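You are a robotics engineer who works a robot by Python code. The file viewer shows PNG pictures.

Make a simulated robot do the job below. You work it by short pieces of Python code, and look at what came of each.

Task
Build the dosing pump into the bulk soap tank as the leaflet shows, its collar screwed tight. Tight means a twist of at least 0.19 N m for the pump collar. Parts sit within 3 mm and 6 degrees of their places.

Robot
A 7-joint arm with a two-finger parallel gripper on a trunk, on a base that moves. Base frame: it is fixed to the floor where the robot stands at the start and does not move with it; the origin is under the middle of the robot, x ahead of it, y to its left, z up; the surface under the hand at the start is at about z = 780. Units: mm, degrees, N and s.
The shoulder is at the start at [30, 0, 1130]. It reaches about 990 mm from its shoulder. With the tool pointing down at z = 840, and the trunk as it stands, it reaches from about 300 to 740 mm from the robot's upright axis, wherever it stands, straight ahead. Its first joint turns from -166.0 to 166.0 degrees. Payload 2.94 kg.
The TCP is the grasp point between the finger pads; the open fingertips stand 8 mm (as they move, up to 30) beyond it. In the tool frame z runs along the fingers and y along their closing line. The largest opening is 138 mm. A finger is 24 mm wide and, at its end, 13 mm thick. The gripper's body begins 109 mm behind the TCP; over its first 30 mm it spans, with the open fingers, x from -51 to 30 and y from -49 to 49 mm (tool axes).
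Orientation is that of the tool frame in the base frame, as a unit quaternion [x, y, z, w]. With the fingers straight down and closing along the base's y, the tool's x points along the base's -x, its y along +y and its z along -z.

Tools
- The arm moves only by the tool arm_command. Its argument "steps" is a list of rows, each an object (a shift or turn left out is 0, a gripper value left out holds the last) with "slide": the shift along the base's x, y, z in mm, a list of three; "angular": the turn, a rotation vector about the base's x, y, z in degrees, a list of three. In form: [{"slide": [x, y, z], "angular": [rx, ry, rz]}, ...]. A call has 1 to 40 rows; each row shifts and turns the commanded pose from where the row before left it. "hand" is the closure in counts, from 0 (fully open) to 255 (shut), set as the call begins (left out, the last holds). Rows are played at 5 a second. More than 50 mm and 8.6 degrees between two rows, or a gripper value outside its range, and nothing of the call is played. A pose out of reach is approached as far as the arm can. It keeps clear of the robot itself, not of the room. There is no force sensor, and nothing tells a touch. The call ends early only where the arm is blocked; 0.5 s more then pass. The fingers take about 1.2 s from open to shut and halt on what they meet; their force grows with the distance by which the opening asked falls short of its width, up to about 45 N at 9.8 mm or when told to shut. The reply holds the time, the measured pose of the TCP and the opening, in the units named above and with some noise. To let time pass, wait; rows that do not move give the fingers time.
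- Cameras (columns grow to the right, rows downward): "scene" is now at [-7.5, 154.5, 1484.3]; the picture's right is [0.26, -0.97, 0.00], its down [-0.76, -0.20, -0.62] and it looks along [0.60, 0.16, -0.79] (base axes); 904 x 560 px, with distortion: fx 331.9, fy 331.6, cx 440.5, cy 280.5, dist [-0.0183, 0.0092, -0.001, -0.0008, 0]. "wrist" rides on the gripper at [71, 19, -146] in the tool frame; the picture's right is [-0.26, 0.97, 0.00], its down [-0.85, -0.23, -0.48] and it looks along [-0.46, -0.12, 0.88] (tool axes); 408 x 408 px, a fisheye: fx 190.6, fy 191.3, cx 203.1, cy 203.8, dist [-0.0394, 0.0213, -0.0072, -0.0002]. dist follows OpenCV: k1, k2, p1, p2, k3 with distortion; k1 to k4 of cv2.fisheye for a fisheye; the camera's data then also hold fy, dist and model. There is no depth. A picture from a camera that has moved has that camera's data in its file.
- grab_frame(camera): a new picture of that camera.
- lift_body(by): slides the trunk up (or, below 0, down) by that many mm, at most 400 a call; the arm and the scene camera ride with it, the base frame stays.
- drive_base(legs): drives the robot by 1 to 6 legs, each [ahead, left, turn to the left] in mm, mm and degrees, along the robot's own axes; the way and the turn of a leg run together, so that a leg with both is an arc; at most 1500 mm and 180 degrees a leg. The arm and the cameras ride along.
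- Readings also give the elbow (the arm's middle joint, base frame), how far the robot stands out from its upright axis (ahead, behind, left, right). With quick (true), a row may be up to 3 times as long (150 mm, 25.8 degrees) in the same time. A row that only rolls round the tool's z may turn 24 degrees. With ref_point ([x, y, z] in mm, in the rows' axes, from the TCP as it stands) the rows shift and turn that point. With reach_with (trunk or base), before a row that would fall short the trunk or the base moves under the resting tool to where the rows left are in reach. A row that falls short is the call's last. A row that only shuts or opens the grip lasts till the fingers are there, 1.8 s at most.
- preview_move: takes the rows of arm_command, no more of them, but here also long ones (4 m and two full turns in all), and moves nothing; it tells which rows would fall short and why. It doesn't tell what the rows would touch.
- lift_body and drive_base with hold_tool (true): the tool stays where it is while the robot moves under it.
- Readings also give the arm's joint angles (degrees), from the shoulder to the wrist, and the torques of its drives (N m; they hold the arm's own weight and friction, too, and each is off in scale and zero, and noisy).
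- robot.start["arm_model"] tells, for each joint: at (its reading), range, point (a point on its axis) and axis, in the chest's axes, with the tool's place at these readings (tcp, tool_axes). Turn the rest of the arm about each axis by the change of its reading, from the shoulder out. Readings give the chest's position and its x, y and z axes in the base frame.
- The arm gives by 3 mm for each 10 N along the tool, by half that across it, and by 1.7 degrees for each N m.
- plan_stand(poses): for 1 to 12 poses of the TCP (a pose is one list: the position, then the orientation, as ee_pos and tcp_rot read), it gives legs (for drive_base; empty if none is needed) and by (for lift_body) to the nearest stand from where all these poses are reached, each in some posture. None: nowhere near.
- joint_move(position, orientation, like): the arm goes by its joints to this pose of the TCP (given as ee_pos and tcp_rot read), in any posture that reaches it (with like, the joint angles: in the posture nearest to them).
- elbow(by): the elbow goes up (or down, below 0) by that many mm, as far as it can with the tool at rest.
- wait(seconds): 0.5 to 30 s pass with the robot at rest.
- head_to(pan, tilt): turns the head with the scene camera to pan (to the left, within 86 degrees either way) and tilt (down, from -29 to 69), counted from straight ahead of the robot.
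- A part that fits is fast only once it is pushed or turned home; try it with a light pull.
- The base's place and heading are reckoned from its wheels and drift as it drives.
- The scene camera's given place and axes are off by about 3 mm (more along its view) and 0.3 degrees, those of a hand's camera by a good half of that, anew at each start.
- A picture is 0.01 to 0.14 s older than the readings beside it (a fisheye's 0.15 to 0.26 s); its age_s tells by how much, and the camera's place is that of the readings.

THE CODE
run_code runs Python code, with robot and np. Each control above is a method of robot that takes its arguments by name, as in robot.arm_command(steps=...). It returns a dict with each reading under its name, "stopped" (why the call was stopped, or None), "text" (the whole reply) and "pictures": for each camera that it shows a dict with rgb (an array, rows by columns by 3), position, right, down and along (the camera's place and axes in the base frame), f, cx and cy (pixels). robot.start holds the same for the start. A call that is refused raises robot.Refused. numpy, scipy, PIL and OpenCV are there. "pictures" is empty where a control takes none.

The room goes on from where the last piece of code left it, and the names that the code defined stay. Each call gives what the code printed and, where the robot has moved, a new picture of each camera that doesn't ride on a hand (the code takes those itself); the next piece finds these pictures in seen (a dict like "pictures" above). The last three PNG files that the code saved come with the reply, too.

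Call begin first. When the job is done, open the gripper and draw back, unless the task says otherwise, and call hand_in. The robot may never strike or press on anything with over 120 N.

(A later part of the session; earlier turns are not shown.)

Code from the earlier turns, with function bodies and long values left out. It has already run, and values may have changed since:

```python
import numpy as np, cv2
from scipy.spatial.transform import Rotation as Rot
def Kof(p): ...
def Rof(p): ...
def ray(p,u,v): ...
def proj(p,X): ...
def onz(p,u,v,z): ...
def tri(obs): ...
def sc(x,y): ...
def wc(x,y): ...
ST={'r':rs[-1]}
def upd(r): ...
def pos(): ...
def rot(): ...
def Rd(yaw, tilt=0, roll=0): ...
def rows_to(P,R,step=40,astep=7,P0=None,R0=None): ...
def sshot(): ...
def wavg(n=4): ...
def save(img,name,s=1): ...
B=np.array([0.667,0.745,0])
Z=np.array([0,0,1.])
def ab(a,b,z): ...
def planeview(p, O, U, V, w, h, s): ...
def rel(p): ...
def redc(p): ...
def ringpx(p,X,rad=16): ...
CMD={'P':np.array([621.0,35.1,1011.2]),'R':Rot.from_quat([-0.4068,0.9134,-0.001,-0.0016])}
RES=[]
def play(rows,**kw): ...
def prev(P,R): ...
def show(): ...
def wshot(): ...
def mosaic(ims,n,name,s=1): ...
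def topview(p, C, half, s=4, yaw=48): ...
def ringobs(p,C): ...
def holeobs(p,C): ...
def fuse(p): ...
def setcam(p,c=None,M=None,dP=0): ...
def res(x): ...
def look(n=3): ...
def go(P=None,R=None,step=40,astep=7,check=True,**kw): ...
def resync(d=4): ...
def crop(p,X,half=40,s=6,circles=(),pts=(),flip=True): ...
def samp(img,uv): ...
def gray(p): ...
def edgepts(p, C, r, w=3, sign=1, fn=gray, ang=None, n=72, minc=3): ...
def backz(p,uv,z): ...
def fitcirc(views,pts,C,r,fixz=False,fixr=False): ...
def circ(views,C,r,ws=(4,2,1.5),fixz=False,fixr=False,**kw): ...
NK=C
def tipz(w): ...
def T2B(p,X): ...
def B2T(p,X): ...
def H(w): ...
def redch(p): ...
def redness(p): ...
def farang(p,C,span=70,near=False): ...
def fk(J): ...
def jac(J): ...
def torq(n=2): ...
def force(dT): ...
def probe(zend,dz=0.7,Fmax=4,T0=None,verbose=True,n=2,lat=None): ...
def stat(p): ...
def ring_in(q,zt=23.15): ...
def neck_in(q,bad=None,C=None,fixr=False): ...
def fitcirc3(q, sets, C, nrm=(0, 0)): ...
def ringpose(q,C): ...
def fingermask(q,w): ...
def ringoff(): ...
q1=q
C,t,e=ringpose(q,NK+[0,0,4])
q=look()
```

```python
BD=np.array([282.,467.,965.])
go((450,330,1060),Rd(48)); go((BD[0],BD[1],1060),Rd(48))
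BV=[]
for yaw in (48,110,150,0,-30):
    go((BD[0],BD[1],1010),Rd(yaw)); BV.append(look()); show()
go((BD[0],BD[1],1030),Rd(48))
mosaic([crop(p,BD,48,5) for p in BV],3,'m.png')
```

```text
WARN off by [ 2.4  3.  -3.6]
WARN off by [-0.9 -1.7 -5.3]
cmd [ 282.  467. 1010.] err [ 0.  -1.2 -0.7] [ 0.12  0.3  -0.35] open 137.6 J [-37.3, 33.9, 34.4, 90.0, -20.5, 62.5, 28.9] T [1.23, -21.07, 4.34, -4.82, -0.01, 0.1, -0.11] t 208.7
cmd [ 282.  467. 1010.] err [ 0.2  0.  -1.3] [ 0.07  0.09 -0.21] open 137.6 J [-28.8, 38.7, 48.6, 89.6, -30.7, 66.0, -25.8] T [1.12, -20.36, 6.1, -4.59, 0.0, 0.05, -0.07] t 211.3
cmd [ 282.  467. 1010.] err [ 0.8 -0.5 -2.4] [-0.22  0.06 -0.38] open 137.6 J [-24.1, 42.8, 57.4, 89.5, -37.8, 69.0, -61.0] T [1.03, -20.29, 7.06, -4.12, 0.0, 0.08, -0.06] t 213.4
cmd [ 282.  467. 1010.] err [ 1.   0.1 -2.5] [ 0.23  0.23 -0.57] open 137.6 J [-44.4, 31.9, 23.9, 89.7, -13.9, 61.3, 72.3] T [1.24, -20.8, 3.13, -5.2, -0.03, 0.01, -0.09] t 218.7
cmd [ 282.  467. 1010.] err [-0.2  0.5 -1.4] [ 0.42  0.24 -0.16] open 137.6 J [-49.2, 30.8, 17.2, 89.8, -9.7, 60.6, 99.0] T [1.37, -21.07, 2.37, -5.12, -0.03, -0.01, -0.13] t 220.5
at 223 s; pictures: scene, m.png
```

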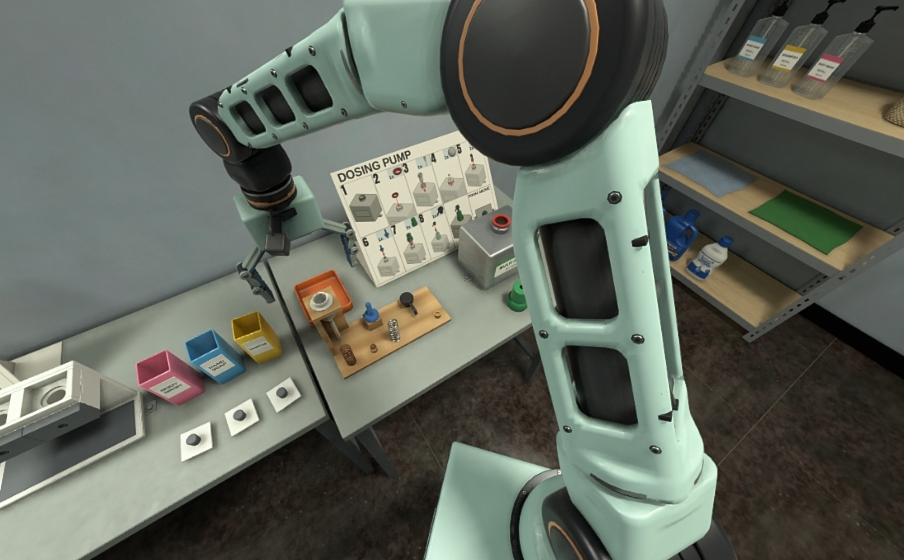

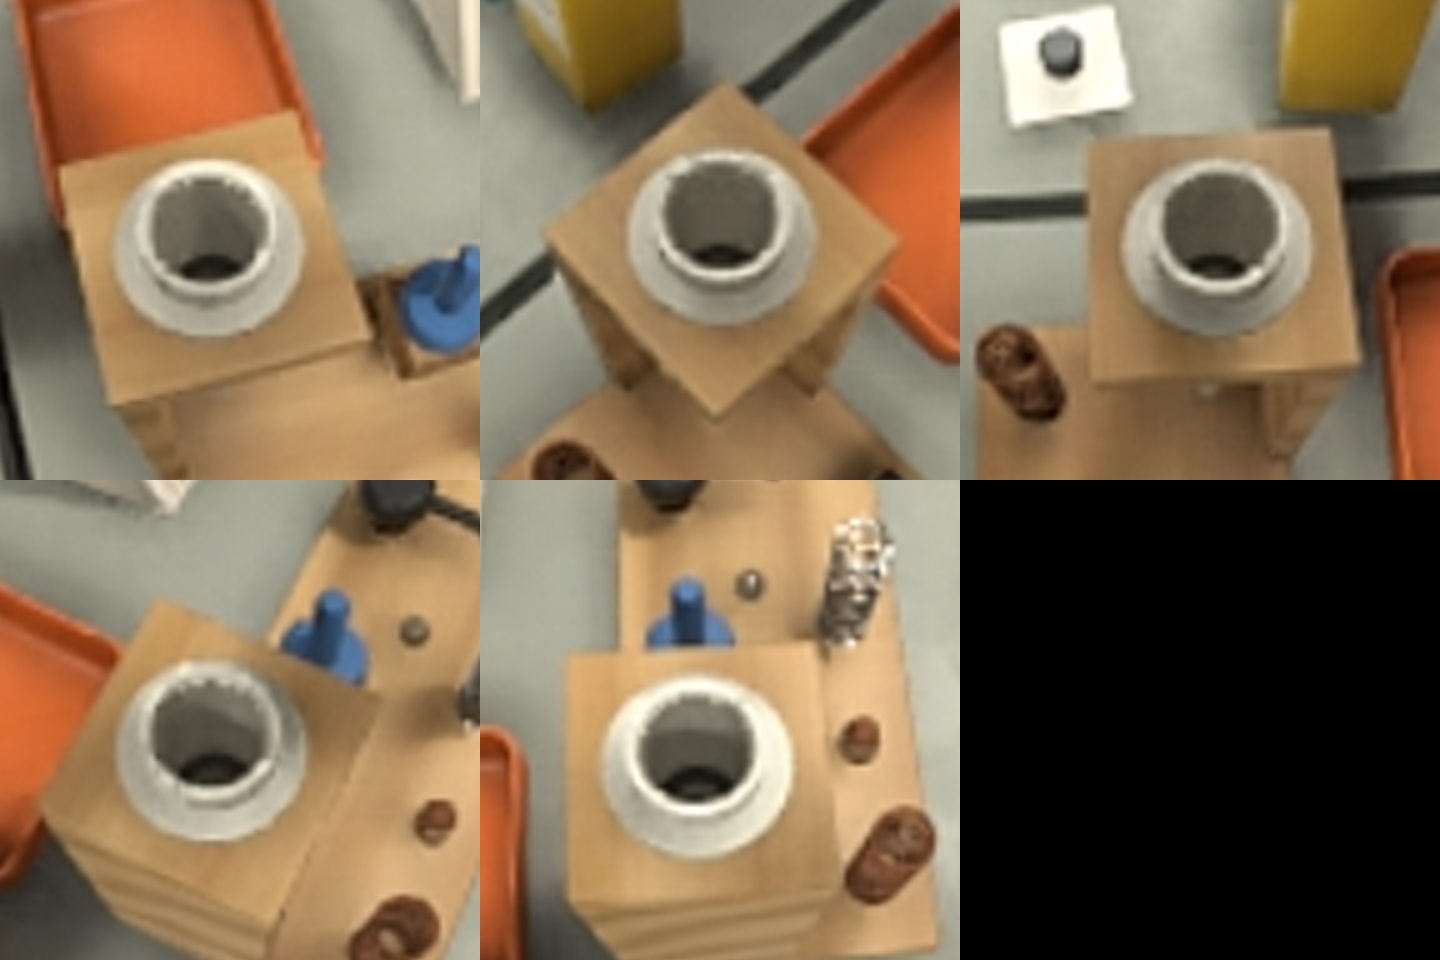

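```python
rr=np.array(RES)[-45:]; print(np.median(rr[:,3:],0))
CMD['P']=CMD['P']+[0.2,0,-1.4]; CMD['R']=Rot.from_rotvec([0.12,0.22,-0.28],degrees=True)*CMD['R']
for p in BV: p['cP']=p['cP']+[0.2,0,-1.4]
BV=[setcam(p) for p in BV]
C,r,e=circ(BV,BD,13,ws=(6,3,2,1.5)); print(C,r,e); BD=C; rBD=r
C2,r2,e=circ(BV,BD-[0,0,12],22,ws=(4,2,1.5),sign=-1,fn=lambda p:p['rgb'][...,2].astype(float)); print(C2,r2,e)
d=np.array([np.cos(np.radians(110)),np.sin(np.radians(110)),0])
go(BD-60*d+[0,0,70],Rd(110,20))
prev(BD-60*d+[0,0,-5],Rd(110,50))
```

```text
[ 0.1   -0.183 -1.7    0.105  0.198 -0.203]
[282.194 474.098 959.692] 12.576195224495692 0.29944436068517977
[282.277 474.067 948.305] 21.500438419088805 0.38189556956873183
every row is in reach
at 226 s; pictures: scene
```

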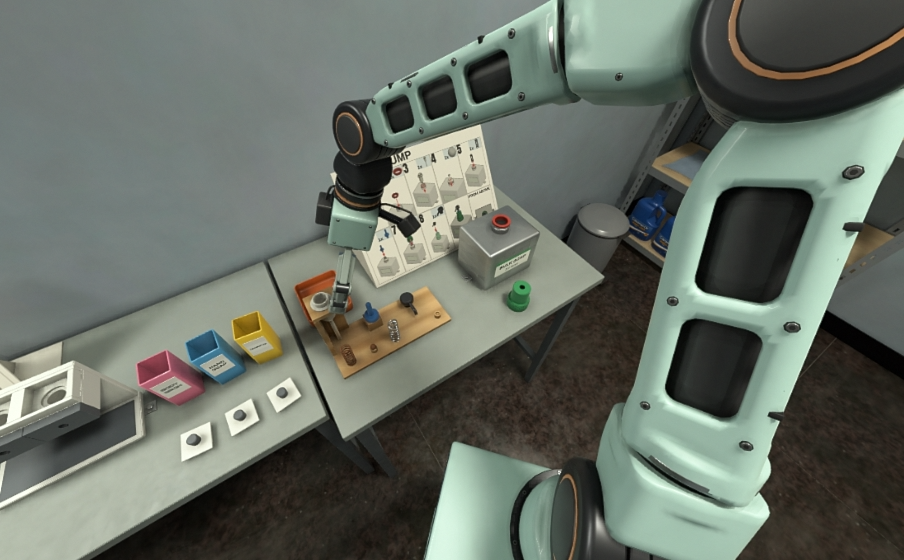

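```python
go(BD-65*d+[0,0,20],Rd(110,50)); go(BD-65*d+[0,0,-20],Rd(110,60)); BS=look(); show()
def sideview(p,C,w,z0,z1,s=6,grid=10,marks=True):
    # picture on the vertical plane through C that faces the camera
    dd=np.array(C,float)-p['position']; dd[2]=0; dd/=np.linalg.norm(dd); Uu=np.array([dd[1],-dd[0],0])
    O=np.array([C[0],C[1],z1])-w*Uu; im=planeview(p,O,Uu,-Z,2*w,z1-z0,s).copy()
    if marks:
        for z in range(int(np.ceil(z0/grid)*grid),int(z1),grid):
            y=int((z1-z)*s); cv2.line(im,(0,y),(18,y),(255,255,0),1); cv2.line(im,(im.shape[1]-18,y),(im.shape[1],y),(255,255,0),1); cv2.putText(im,str(z),(20,y+4),0,0.4,(255,255,0),1)
            for x in range(-int(w//grid)*grid,int(w),grid): cv2.circle(im,(int((w+x)*s),y),1,(255,0,255) if x==0 else (0,255,255),-1)
    return im
save(BS['rgb'][::-1,::-1],'w1.png',2.5); save(sideview(BS,BD,50,780,980,6),'m.png')
```

```text
cmd [304.4 413.  939.7] err [ 0.9  0.2 -0.1] [-0.12 -0.08 -0.19] open 137.6 J [26.7, 73.4, 70.5, 121.5, -16.4, 17.6, -77.6] T [1.25, -16.6, 11.7, 0.34, 0.35, -0.2, -0.04] t 228.5
at 228 s; pictures: scene, w1.png, m.png
```

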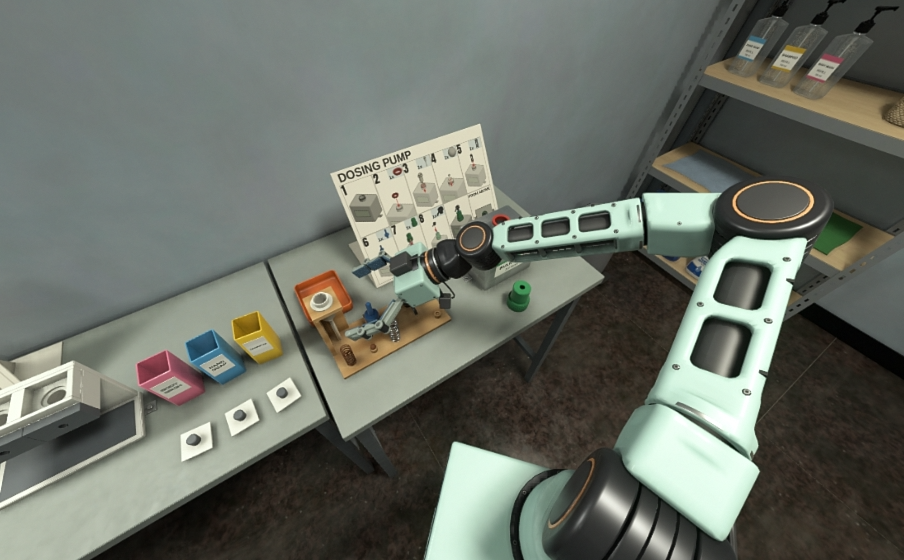

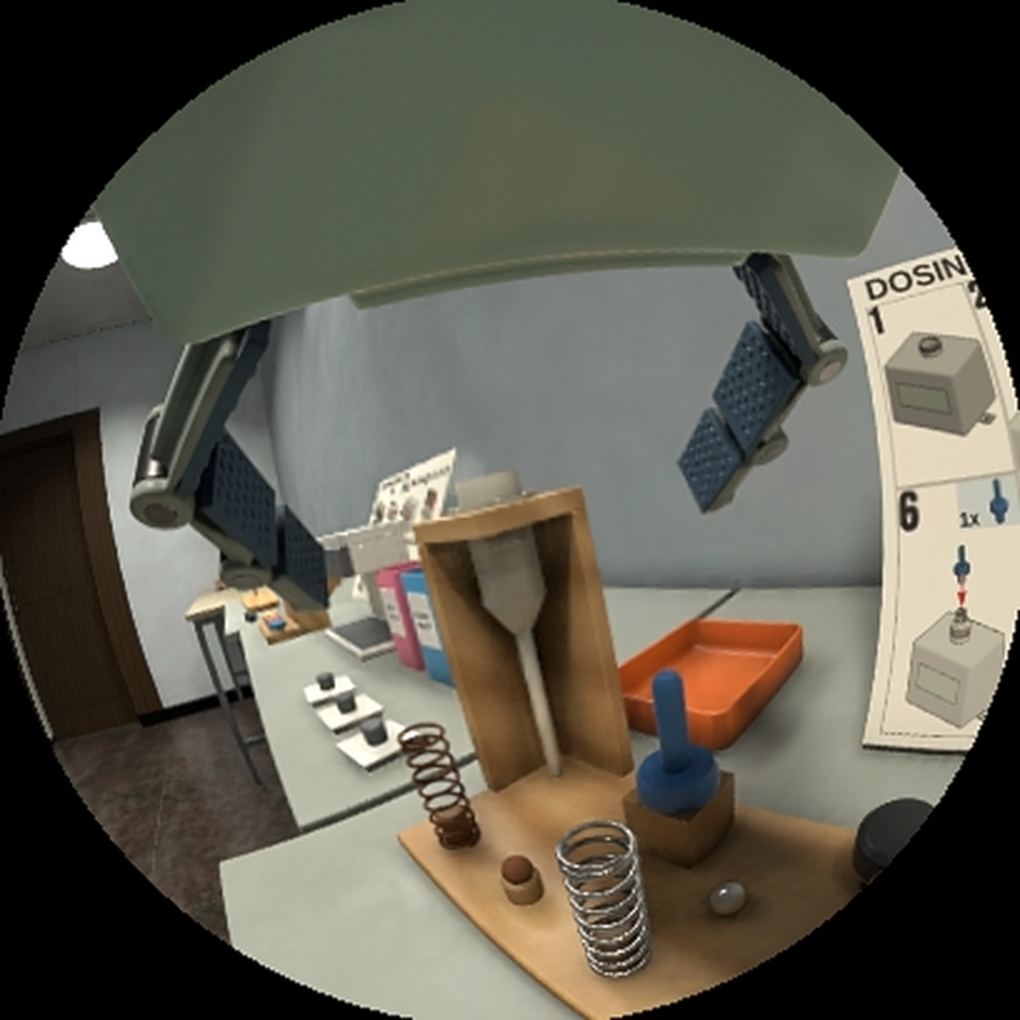

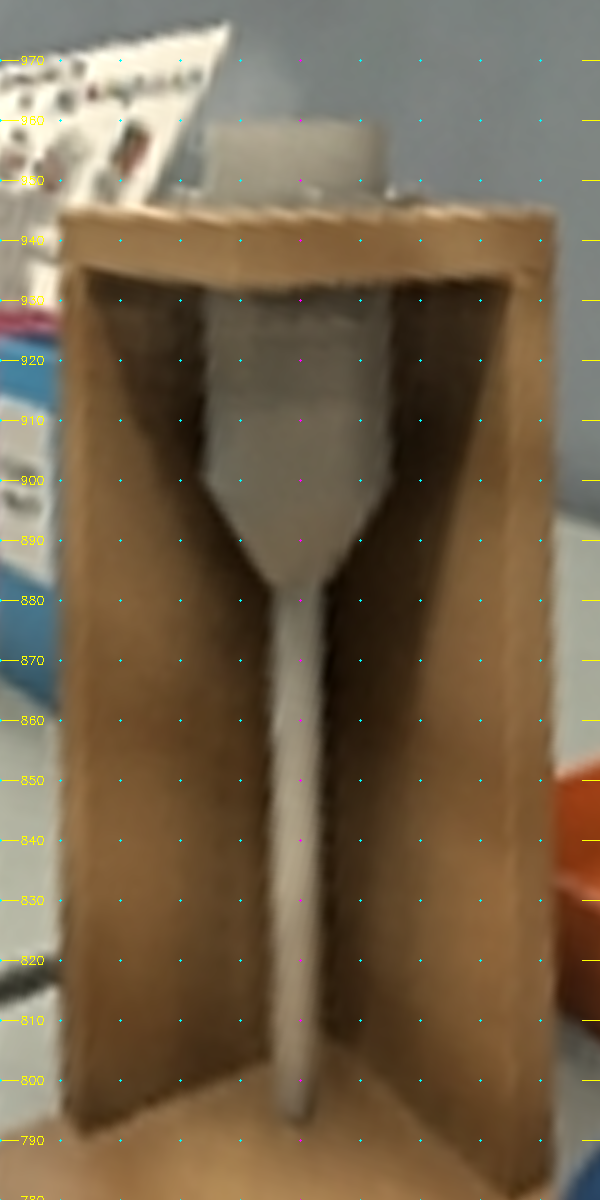

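```python
print(ST['r']['elbow'])
go(BD-65*d+[0,0,20],Rd(110,50)); go(BD-60*d+[0,0,70],Rd(110,20)); go(BD+[0,0,70],Rd(48),hand=H(50)); show()
print(robot.preview_move(steps=rows_to([BD[0],BD[1],1150],Rd(48),40,7,CMD['P'],CMD['R'])+rows_to([NK[0],NK[1],1150],Rd(48),40,7,np.array([BD[0],BD[1],1150]),Rd(48)))['text'])
go(BD+[0,0,40]); q=look(); stat(q)
Cq,r,e=circ([q],BD,12.6,ws=(2,1.5),fixz=True); print(Cq,r,e, B2T(q,Cq))
save(crop(q,BD,40,10,circles=[(Cq,12.6),(Cq,15)]),'m.png'); print(ST['r']['elbow'])
```

```text
[355.9, -126.3, 1220.8]
cmd [ 282.2  474.1 1029.7] err [0.8 0.8 0.1] [-0.09  0.21 -0.1 ] open 49.9 J [-38.9, 33.4, 33.3, 86.2, -19.1, 66.2, 27.8] T [1.31, -20.43, 4.13, -5.16, -0.04, -0.01, -0.12] t 233.3
every row is in reach
fused [282.8  473.61 999.46] dcmd [ 0.6  -0.49 -0.24] tilt [0.1  0.17 0.12]
[282.22  473.53  959.692] 12.338365601225307 0.39315017215551595 [ 0.418  0.239 39.766]
[197.4, 160.4, 1407.8]
at 235 s; pictures: scene, m.png
```

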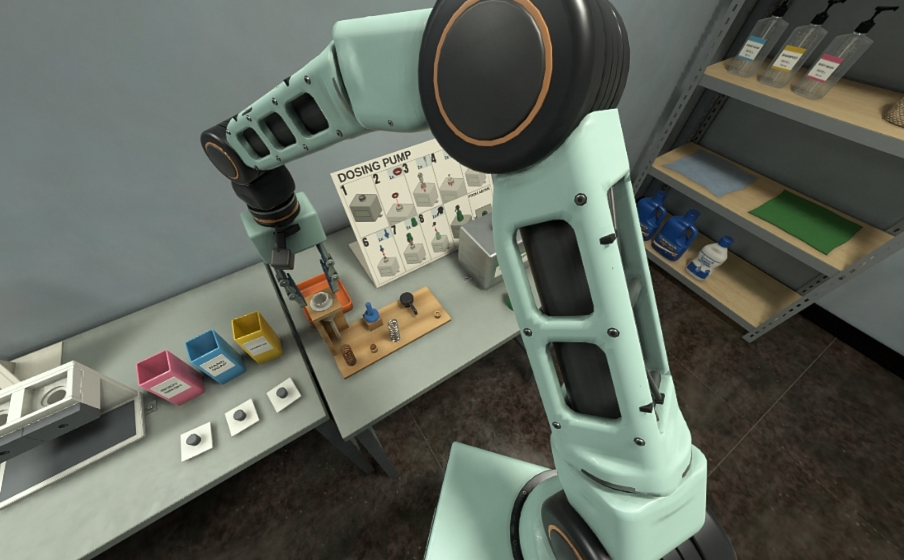

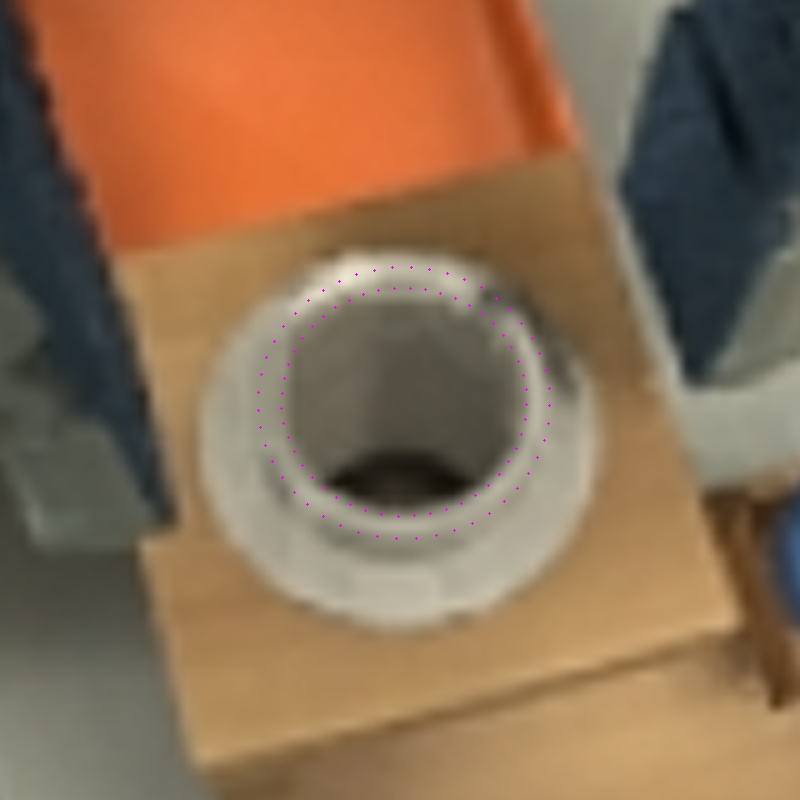

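```python
go(CMD['P']+[-0.4,-0.2,-4],hand=H(37)); upd(robot.wait(seconds=0.6)); go([CMD['P'][0],CMD['P'][1],981.5],step=8)
o=probe(974,dz=0.8,Fmax=1.5)
```

```text
z 980.7 meas 980.3 F [0.  0.  0.2] dT [-0.06  0.03 -0.16  0.05  0.01  0.   -0.02] w 36.8
z 979.9 meas 979.7 F [-0.1 -0.1  0.4] dT [-0.14  0.08 -0.15  0.11 -0.01 -0.04  0.01] w 36.8
z 979.1 meas 979.0 F [-0.1 -0.1  0.1] dT [-0.07 -0.03  0.02  0.09 -0.03 -0.02  0.04] w 36.9
z 978.3 meas 977.9 F [-0.1  0.   0.1] dT [-0.22 -0.05 -0.35 -0.02 -0.02  0.   -0.02] w 36.9
z 977.5 meas 977.9 F [-0.  -0.   0.2] dT [-0.17 -0.04 -0.19  0.12 -0.   -0.02 -0.01] w 36.9
z 976.7 meas 977.8 F [-0.1 -0.3  3.1] dT [-0.17  1.55 -0.44  0.72  0.   -0.08  0.01] w 36.9
at 243 s; pictures: scene
```

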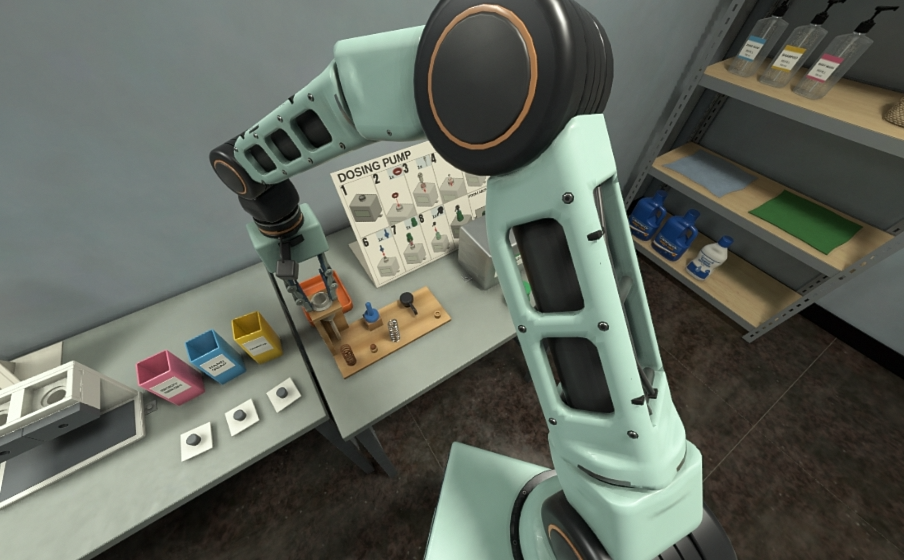

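```python
go([CMD['P'][0],CMD['P'][1],978.8]); T0=torq(2)
go(hand=H(24.5)); upd(robot.wait(seconds=1.0)); show(); print(force(torq(2)-T0))
q0=look()
for dz in (3,5,10,20):
    go(CMD['P']+[0,0,dz],step=6); print(CMD['P'][2],force(torq(2)-T0).round(1),ST['r']['opening'])
q=look()
Xb=np.array([0,0,19.])
mosaic([crop(k,T2B(k,Xb),36,10,circles=[(T2B(k,Xb),12.6),(T2B(k,Xb),15),(T2B(k,Xb+[0,0,11.5]),21.6)]) for k in (q0,q)],2,'m.png')
```

```text
cmd [281.8 473.9 978.8] err [ 0.  -0.3 -0.9] [0.06 0.15 0.16] open 30.0 J [-39.1, 37.0, 32.8, 90.0, -22.0, 59.6, 29.8] T [1.28, -21.38, 4.47, -4.79, 0.04, 0.03, -0.08] t 245.7
[-0.002 -0.24  -0.4  ]
981.8 [ 0.  -0.2 -0.6] 30.0
986.8 [ 0.  -0.  -0.5] 30.0
996.8 [ 0.5 -0.6  0.3] 30.0
1016.8 [-0.  -0.3  0.4] 30.0
at 252 s; pictures: scene, m.png
```

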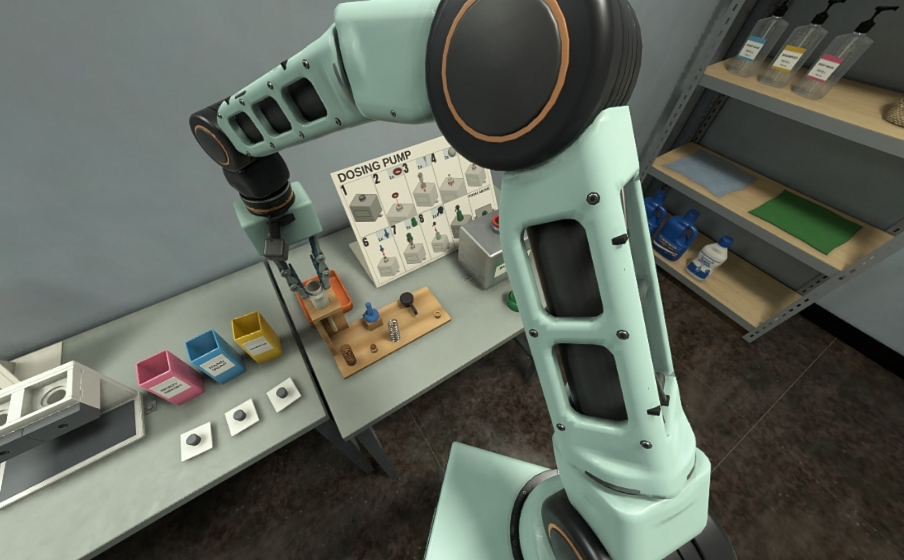

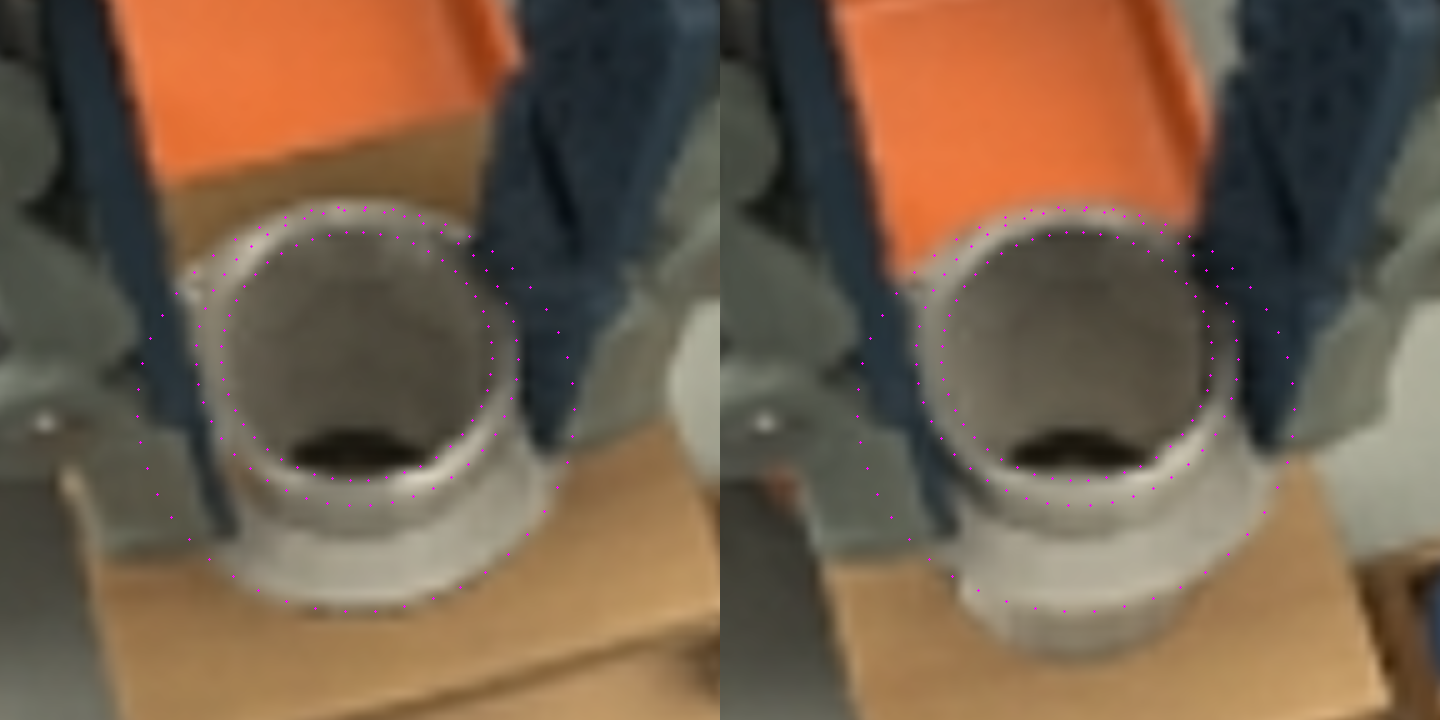

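```python
go([CMD['P'][0],CMD['P'][1],1150],step=12); q=look(); show(); QB=q
s=sshot()
axis=[T2B(q,[0,0,z]) for z in (19,80,97,185)]
mosaic([crop(q,T2B(q,[0,0,70]),50,8,circles=[(axis[0],12.6),(axis[1],15),(axis[3],4)]),crop(s,T2B(q,[0,0,90]),80,5,circles=[(axis[0],15),(axis[1],15),(axis[3],4)],flip=False)],2,'m.png')
```

```text
cmd [ 281.8  473.9 1150. ] err [0.2 0.3 0. ] [0.16 0.2  0.16] open 30.0 J [-39.2, 28.9, 35.4, 72.9, -16.2, 83.2, 25.0] T [1.04, -20.24, 3.61, -5.49, 0.01, 0.04, -0.1] t 255.4
at 255 s; pictures: scene, m.png
```

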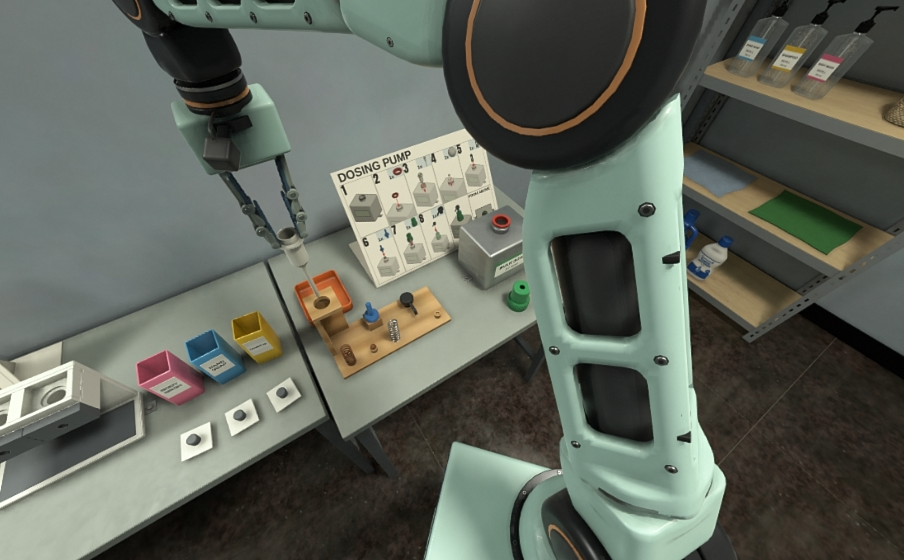

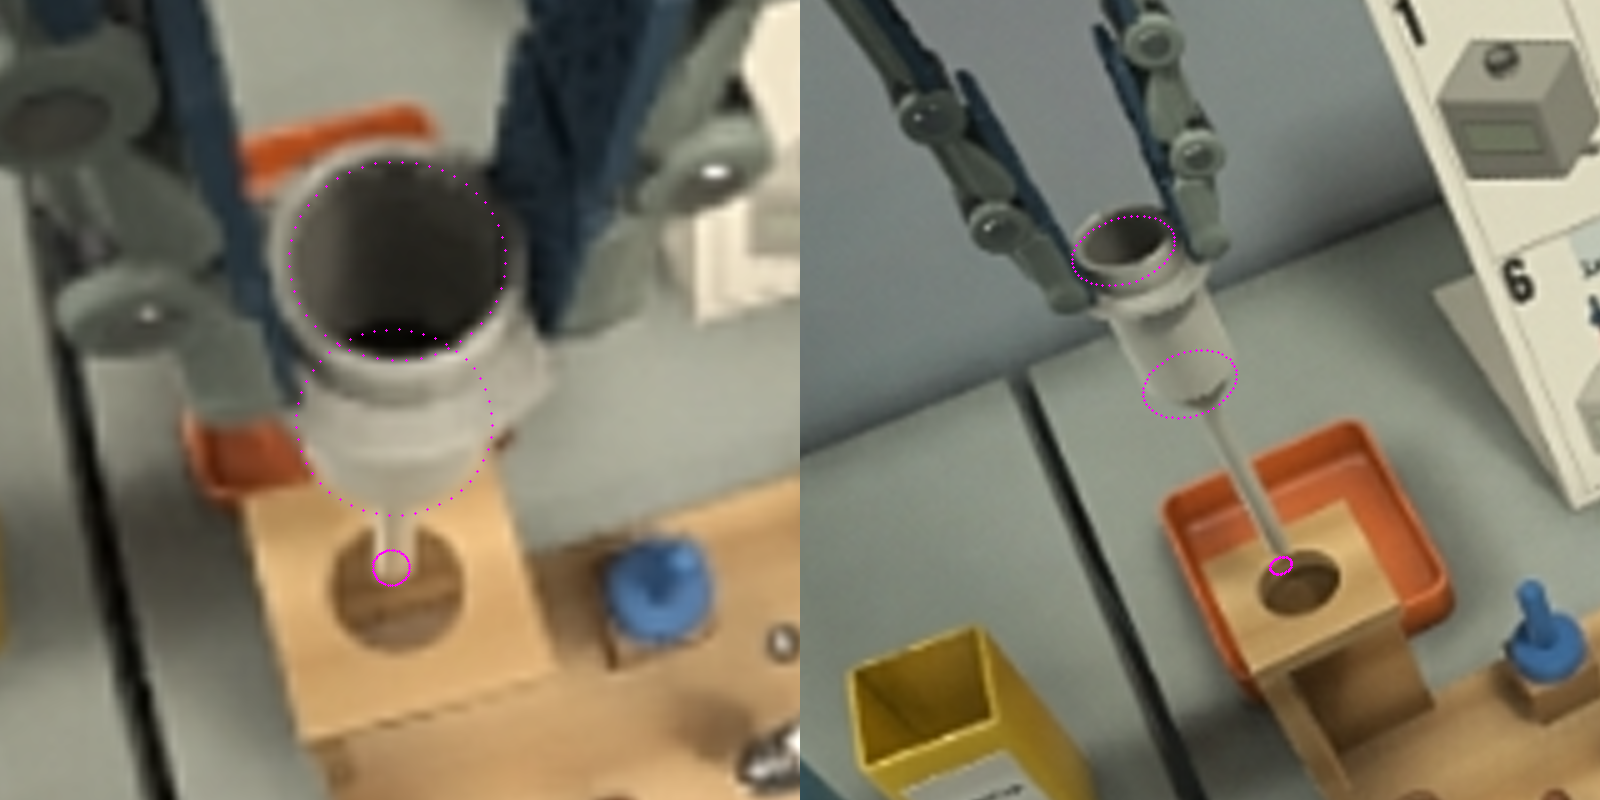

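```python
GK=np.array([615.5,172.1,940.7])
go([GK[0],GK[1],1150],step=18); q=look(); show(); stat(q)
go([GK[0],GK[1],1135],step=8); q2=look(); show(); stat(q2)
s=sshot()
axis=[T2B(q2,[0,0,z]) for z in (19,80,97,185)]
mosaic([crop(q2,T2B(q2,[0,0,70]),50,8,circles=[(axis[0],12.6),(axis[1],15),(axis[3],4),(GK,22.3,(0,255,0))]),crop(s,T2B(q2,[0,0,120]),50,8,circles=[(axis[0],15),(axis[1],15),(axis[3],4),(GK,22.3,(0,255,0))],flip=False)],2,'m.png')
```

```text
cmd [ 615.5  172.1 1150. ] err [-1.1 -0.4 -1. ] [0.16 0.2  0.16] open 30.0 J [-4.7, 42.5, 27.0, 48.2, -17.8, 92.5, -23.6] T [1.2, -24.96, 3.06, -5.24, -0.03, 0.03, -0.07] t 261.3
fused [ 615.01  172.08 1149.56] dcmd [-0.49 -0.02 -0.44] tilt [0.11 0.19 0.12]
cmd [ 615.5  172.1 1135. ] err [-0.7  0.4 -0.5] [0.16 0.2  0.16] open 30.0 J [-4.2, 42.2, 27.0, 51.1, -17.6, 90.0, -23.2] T [1.15, -24.78, 3.3, -5.49, -0.03, 0.08, -0.12] t 262.5
fused [ 615.14  172.14 1135.22] dcmd [-0.36  0.04  0.22] tilt [0.16 0.2  0.19]
at 263 s; pictures: scene, m.png
```

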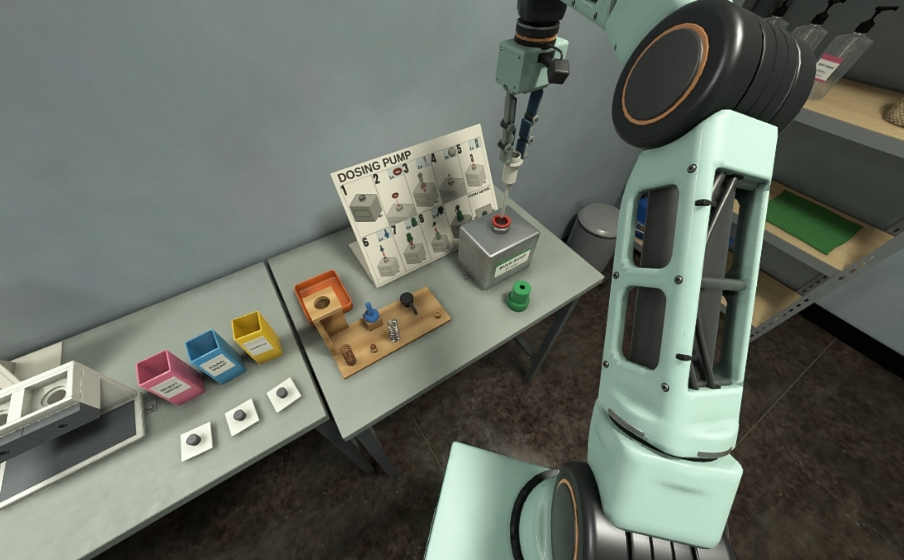

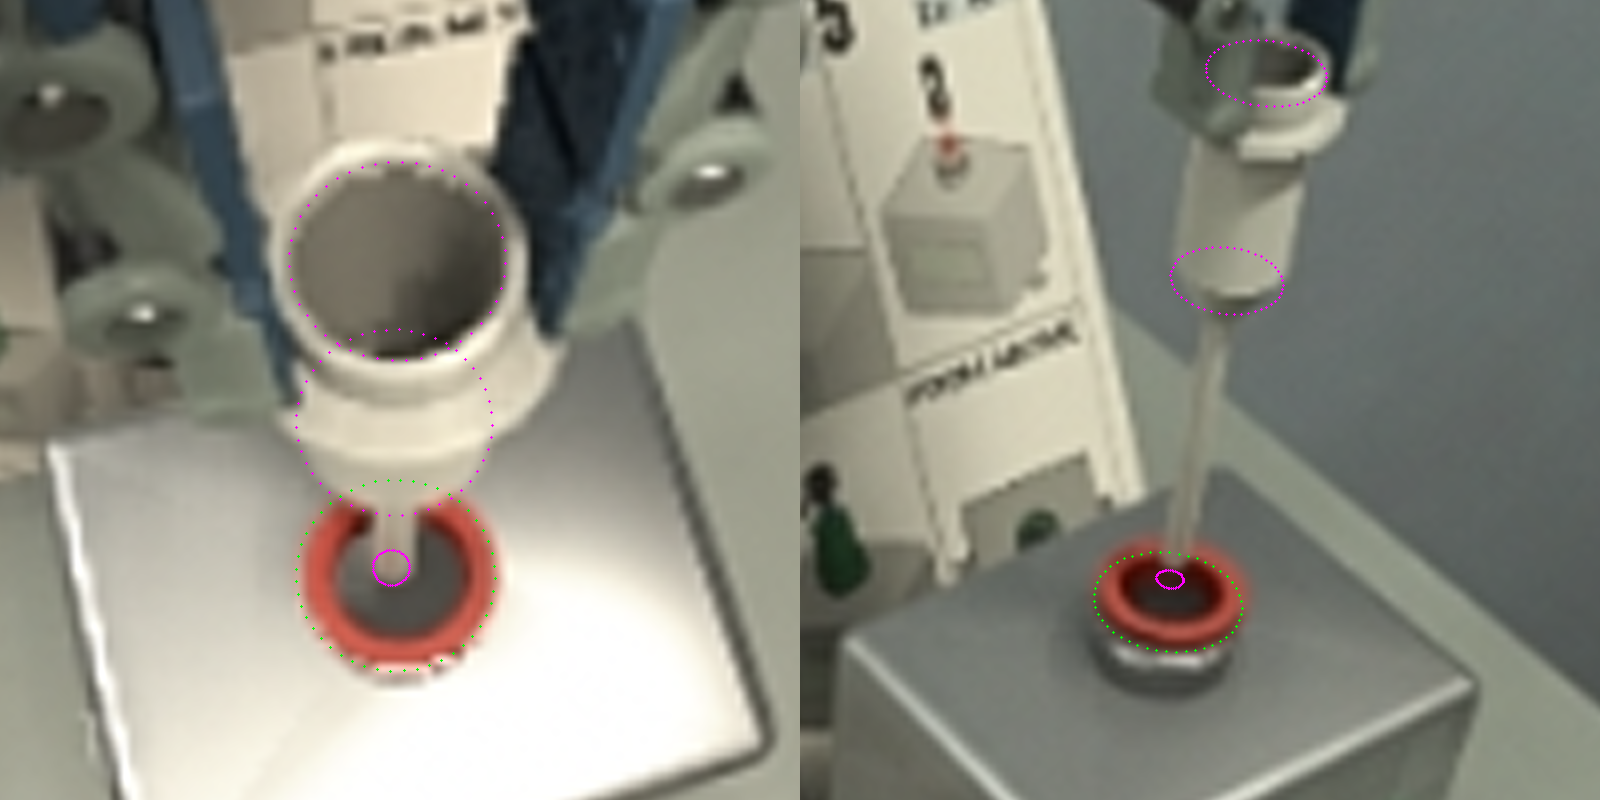

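```python
T0=torq(2)
for z in (1115,1090,1060,1040):
    go([GK[0],GK[1],z],step=10); print(z,force(torq(2)-T0).round(1))
q=look(); stat(q)
def gask(q,span=110):
    C=GK.copy(); r=22.2
    for w in (2.5,1.5):
        pts=[edgepts(q,C,r,w,-1,redness,farang(q,C,span,True),minc=10)]; C,r,e=fitcirc([q],pts,C,r,fixz=True)
    return C,r,e
print(gask(q,100))
axis=[T2B(q,[0,0,z]) for z in (19,80,97,185)]; print(axis)
save(crop(q,T2B(q,[0,0,70]),40,12,circles=[(axis[0],12.6),(axis[1],15),(GK,22.3,(0,255,0)),(GK,15.7,(0,255,0))]),'m.png')
```

```text
1115 [-0.1 -0.  -0.5]
1090 [-0.  -0.  -0.6]
1060 [-0.   0.  -0.2]
1040 [-0.  -0.1 -0.2]
fused [ 615.45  171.99 1039.95] dcmd [-0.05 -0.11 -0.05] tilt [0.08 0.22 0.15]
(array([616.44 , 171.269, 940.7  ]), np.float64(21.898416809937), np.float64(0.0816827886925644))
[array([ 615.377,  172.014, 1020.947]), array([615.138, 172.098, 959.948]), array([615.072, 172.121, 942.948]), array([614.727, 172.242, 854.949])]
at 269 s; pictures: scene, m.png
```

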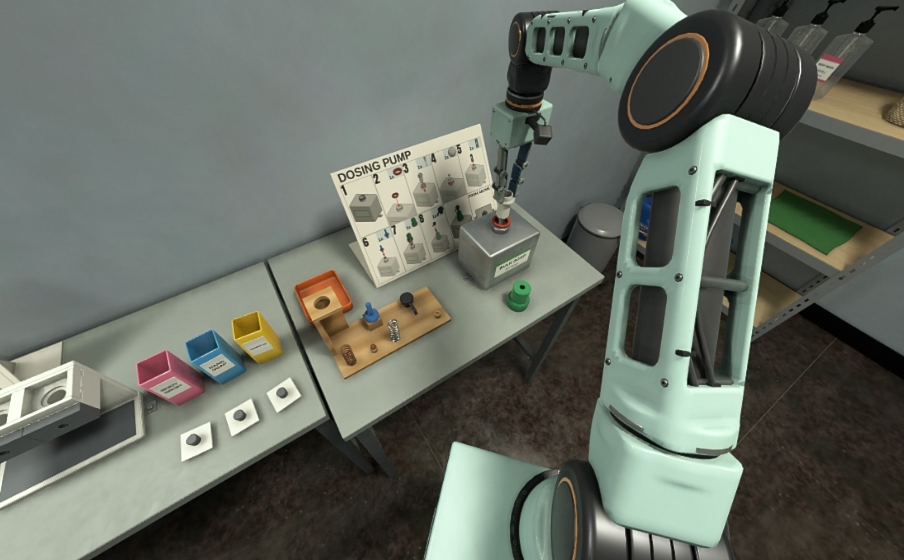

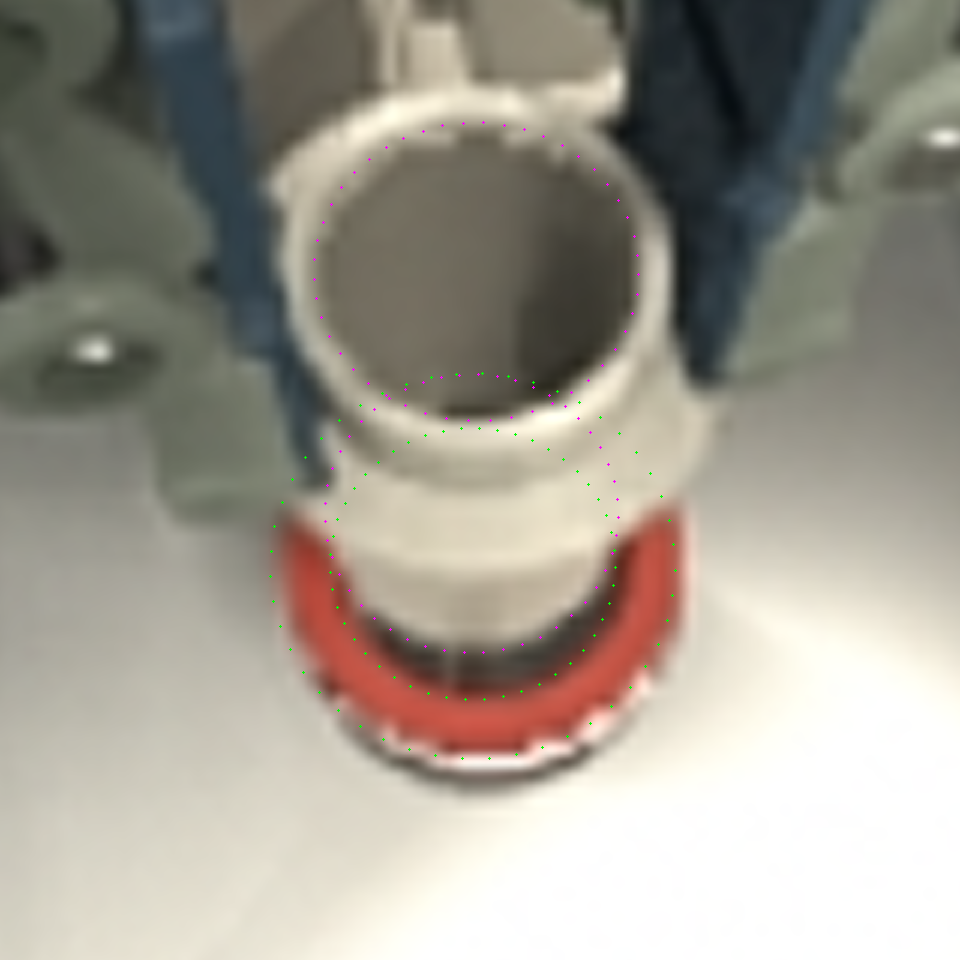

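```python
go(CMD['P']+[0.8,-0.6,-6]); T0=torq(3)
o=probe(980,dz=4,Fmax=3,T0=T0,lat=4)
if CMD['P'][2]<=980.01: o=probe(969,dz=0.8,Fmax=6,T0=T0)
q=look(); save(crop(q,T2B(q,[0,0,30]),40,12,circles=[(T2B(q,[0,0,19]),12.6),(GK,22.3,(0,255,0))]),'m.png')
```

```text
z 1030.0 meas 1031.0 F [ 0.  -0.1 -0.5] dT [ 0.1  -0.42 -0.07 -0.02  0.06 -0.02 -0.03] w 30.0
z 1026.0 meas 1026.6 F [-0.  -0.  -0.2] dT [-0.16 -0.38 -0.06  0.17 -0.01 -0.03 -0.02] w 30.0
z 1022.0 meas 1021.5 F [-0.  -0.  -0.3] dT [-0.17 -0.57 -0.07  0.3  -0.01 -0.03 -0.02] w 30.0
z 1018.0 meas 1017.8 F [0.  0.1 0.8] dT [-0.01  0.28 -0.34  0.38 -0.02  0.01 -0.03] w 30.0
z 1014.0 meas 1013.6 F [-0.1 -0.  -0.4] dT [ 0.05 -0.48  0.07  0.06 -0.01 -0.05 -0.02] w 30.0
z 1010.0 meas 1010.5 F [-0.1 -0.1 -0. ] dT [-0.06 -0.33 -0.04  0.29 -0.01 -0.06 -0.02] w 30.0
z 1006.0 meas 1006.2 F [-0.1 -0.1 -0.2] dT [-0.02 -0.48 -0.12  0.24  0.02 -0.05 -0.03] w 30.0
z 1002.0 meas 1001.5 F [-0.1 -0.  -0.2] dT [ 0.02 -0.42 -0.08  0.22  0.01 -0.04  0.01] w 30.0
z 998.0 meas 998.5 F [-0.  -0.1 -0.5] dT [ 0.12 -0.64  0.12  0.19  0.01 -0.05 -0.02] w 30.0
z 994.0 meas 994.1 F [-0.1 -0.1 -0.3] dT [-0.06 -0.62 -0.02  0.33  0.01 -0.06 -0.  ] w 30.0
z 990.0 meas 991.5 F [-0.1 -0.2 -0.4] dT [-0.19 -0.66  0.02  0.3   0.03 -0.07 -0.03] w 30.0
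z 986.0 meas 986.6 F [-0.1 -0.  -0.7] dT [-0.06 -0.86  0.    0.19 -0.01 -0.05  0.02] w 30.0
z 982.0 meas 982.6 F [ 0.1  0.  -0.6] dT [ 0.19 -0.79 -0.07  0.35  0.03  0.   -0.02] w 30.0
z 980.0 meas 980.3 F [ 0.1 -0.   0.2] dT [-0.01 -0.25 -0.07  0.53  0.01 -0.02 -0.  ] w 30.0
z 979.2 meas 978.6 F [ 0.1 -0.1 -0. ] dT [ 0.04 -0.35  0.04  0.46  0.04 -0.02 -0.01] w 30.0
z 978.4 meas 977.9 F [ 0.  -0.1 -0. ] dT [ 0.   -0.39 -0.04  0.39  0.02 -0.04  0.01] w 30.0
z 977.6 meas 977.9 F [-0. -0.  0.] dT [-0.15 -0.4  -0.12  0.41 -0.   -0.05 -0.02] w 30.0
z 976.8 meas 976.9 F [-0.2 -0.1  0.1] dT [-0.08 -0.33 -0.13  0.34  0.   -0.08 -0.01] w 30.0
z 976.0 meas 976.1 F [0.3 0.5 0. ] dT [ 0.12 -0.04 -0.34  0.21 -0.07  0.12 -0.  ] w 30.0
z 975.2 meas 975.1 F [ 0.1  0.  -0.1] dT [ 0.01 -0.29  0.09  0.38 -0.01  0.02 -0.  ] w 30.0
z 974.4 meas 974.2 F [-0.1 -0.  -0.3] dT [-0.02 -0.53  0.01  0.31 -0.01 -0.05 -0.01] w 30.0
z 973.6 meas 974.3 F [ 0.1 -0.1 -0.4] dT [-0.07 -0.54  0.04  0.27  0.02 -0.02 -0.01] w 30.0
z 972.8 meas 974.2 F [ 0.  -0.   2.3] dT [-0.05  1.28 -0.41  0.73  0.02 -0.01 -0.03] w 30.0
z 972.0 meas 974.2 F [ 0.1 -0.   5.2] dT [-0.15  3.14 -0.71  1.52  0.02  0.02 -0.01] w 30.0
z 971.2 meas 974.2 F [0.1 0.1 4.5] dT [ 0.01  2.41 -0.56  1.74 -0.01  0.   -0.03] w 30.0
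z 970.4 meas 974.2 F [-0.2 -0.1  6.9] dT [-0.09  4.19 -0.69  1.97 -0.02 -0.04 -0.02] w 30.0
at 297 s; pictures: scene, m.png
```

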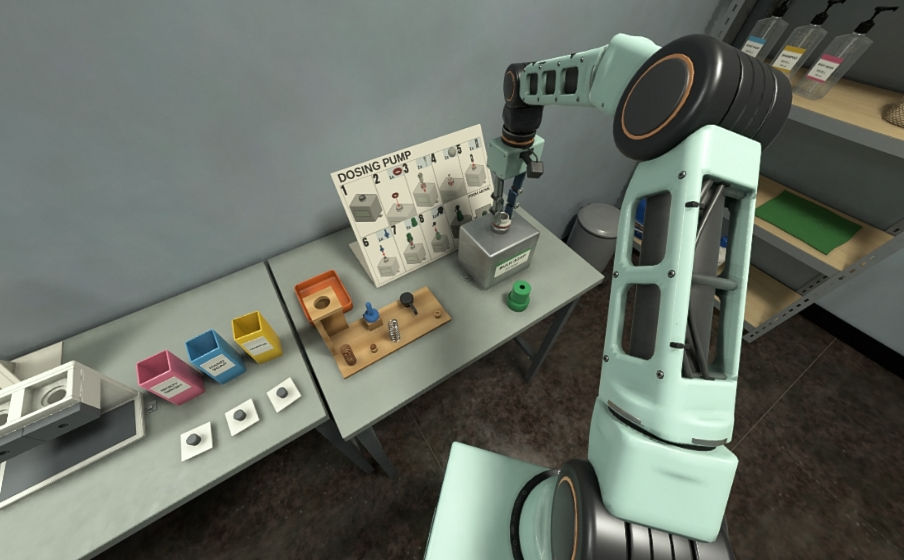

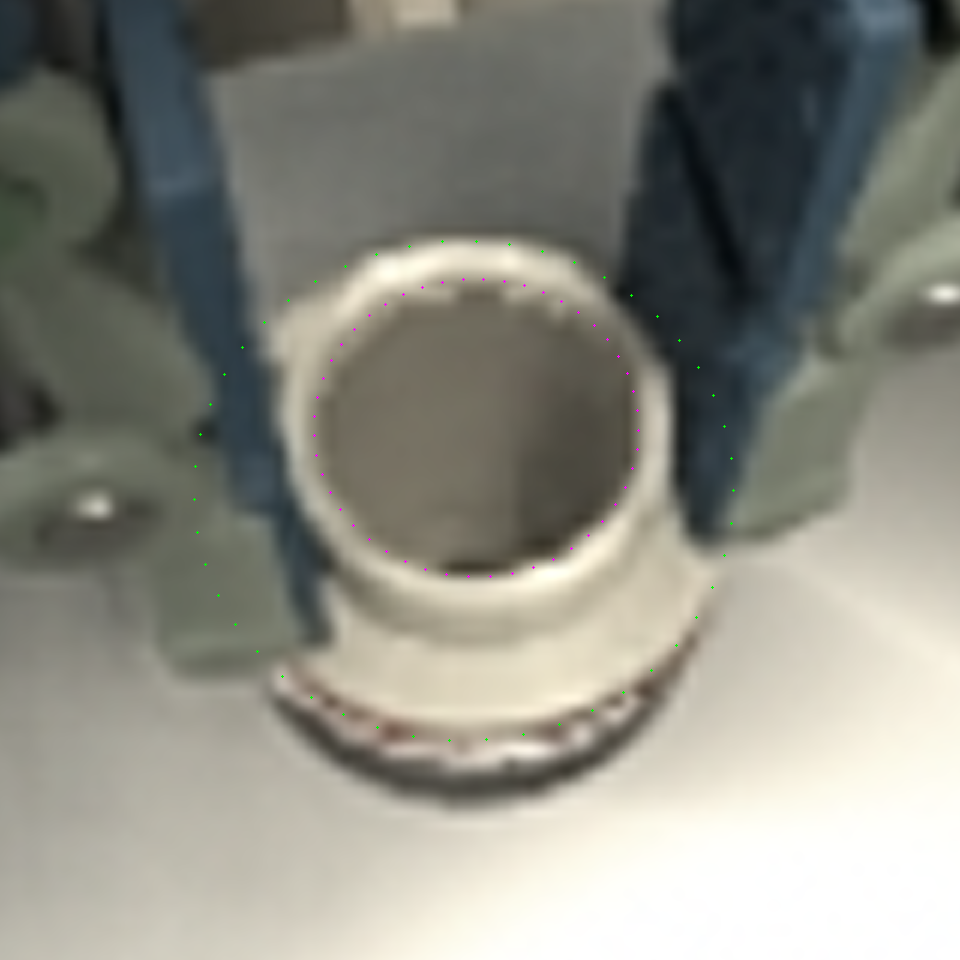

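```python
go([CMD['P'][0],CMD['P'][1],973.2]); go(hand=H(55)); upd(robot.wait(seconds=0.8)); go([CMD['P'][0],CMD['P'][1],1005],step=12)
BM=np.array([616,171.7,955.]); MV=[]
for yaw in (48,125,-30,48):
    go([616,171.7,1000],Rd(yaw)); MV.append(look())
C,r,e=circ(MV,BM,12.6,ws=(3,2,1.5)); print(C,r,e)
for p in MV: print(circ([p],[C[0],C[1],955],r,ws=(1.5,),fixz=True))
BM=C
go([616,171.7,1020],hand=0)
go((NK[0]-30*B[0],NK[1]-30*B[1],975),Rd(48,55)); q=look()
go([616,171.7,1040],Rd(48))
mosaic([crop(p,BM,30,8,circles=[(BM,r)]) for p in MV[:3]]+[sideview(q,BM,40,900,980,6)],2,'m.png',1.3)
```

```text
[616.175 170.819 955.598] 12.684639274911813 0.3816990937906599
(array([616.532, 170.46 , 955.   ]), np.float64(12.67443236856748), np.float64(0.15218234288921106))
(array([615.831, 170.9  , 955.   ]), np.float64(12.72161887048173), np.float64(0.2269094086559491))
(array([616.505, 170.916, 955.   ]), np.float64(12.850307070811787), np.float64(0.24020689441077714))
(array([616.237, 171.433, 955.   ]), np.float64(12.557345696830412), np.float64(0.27133608970054723))
at 319 s; pictures: scene, m.png
```

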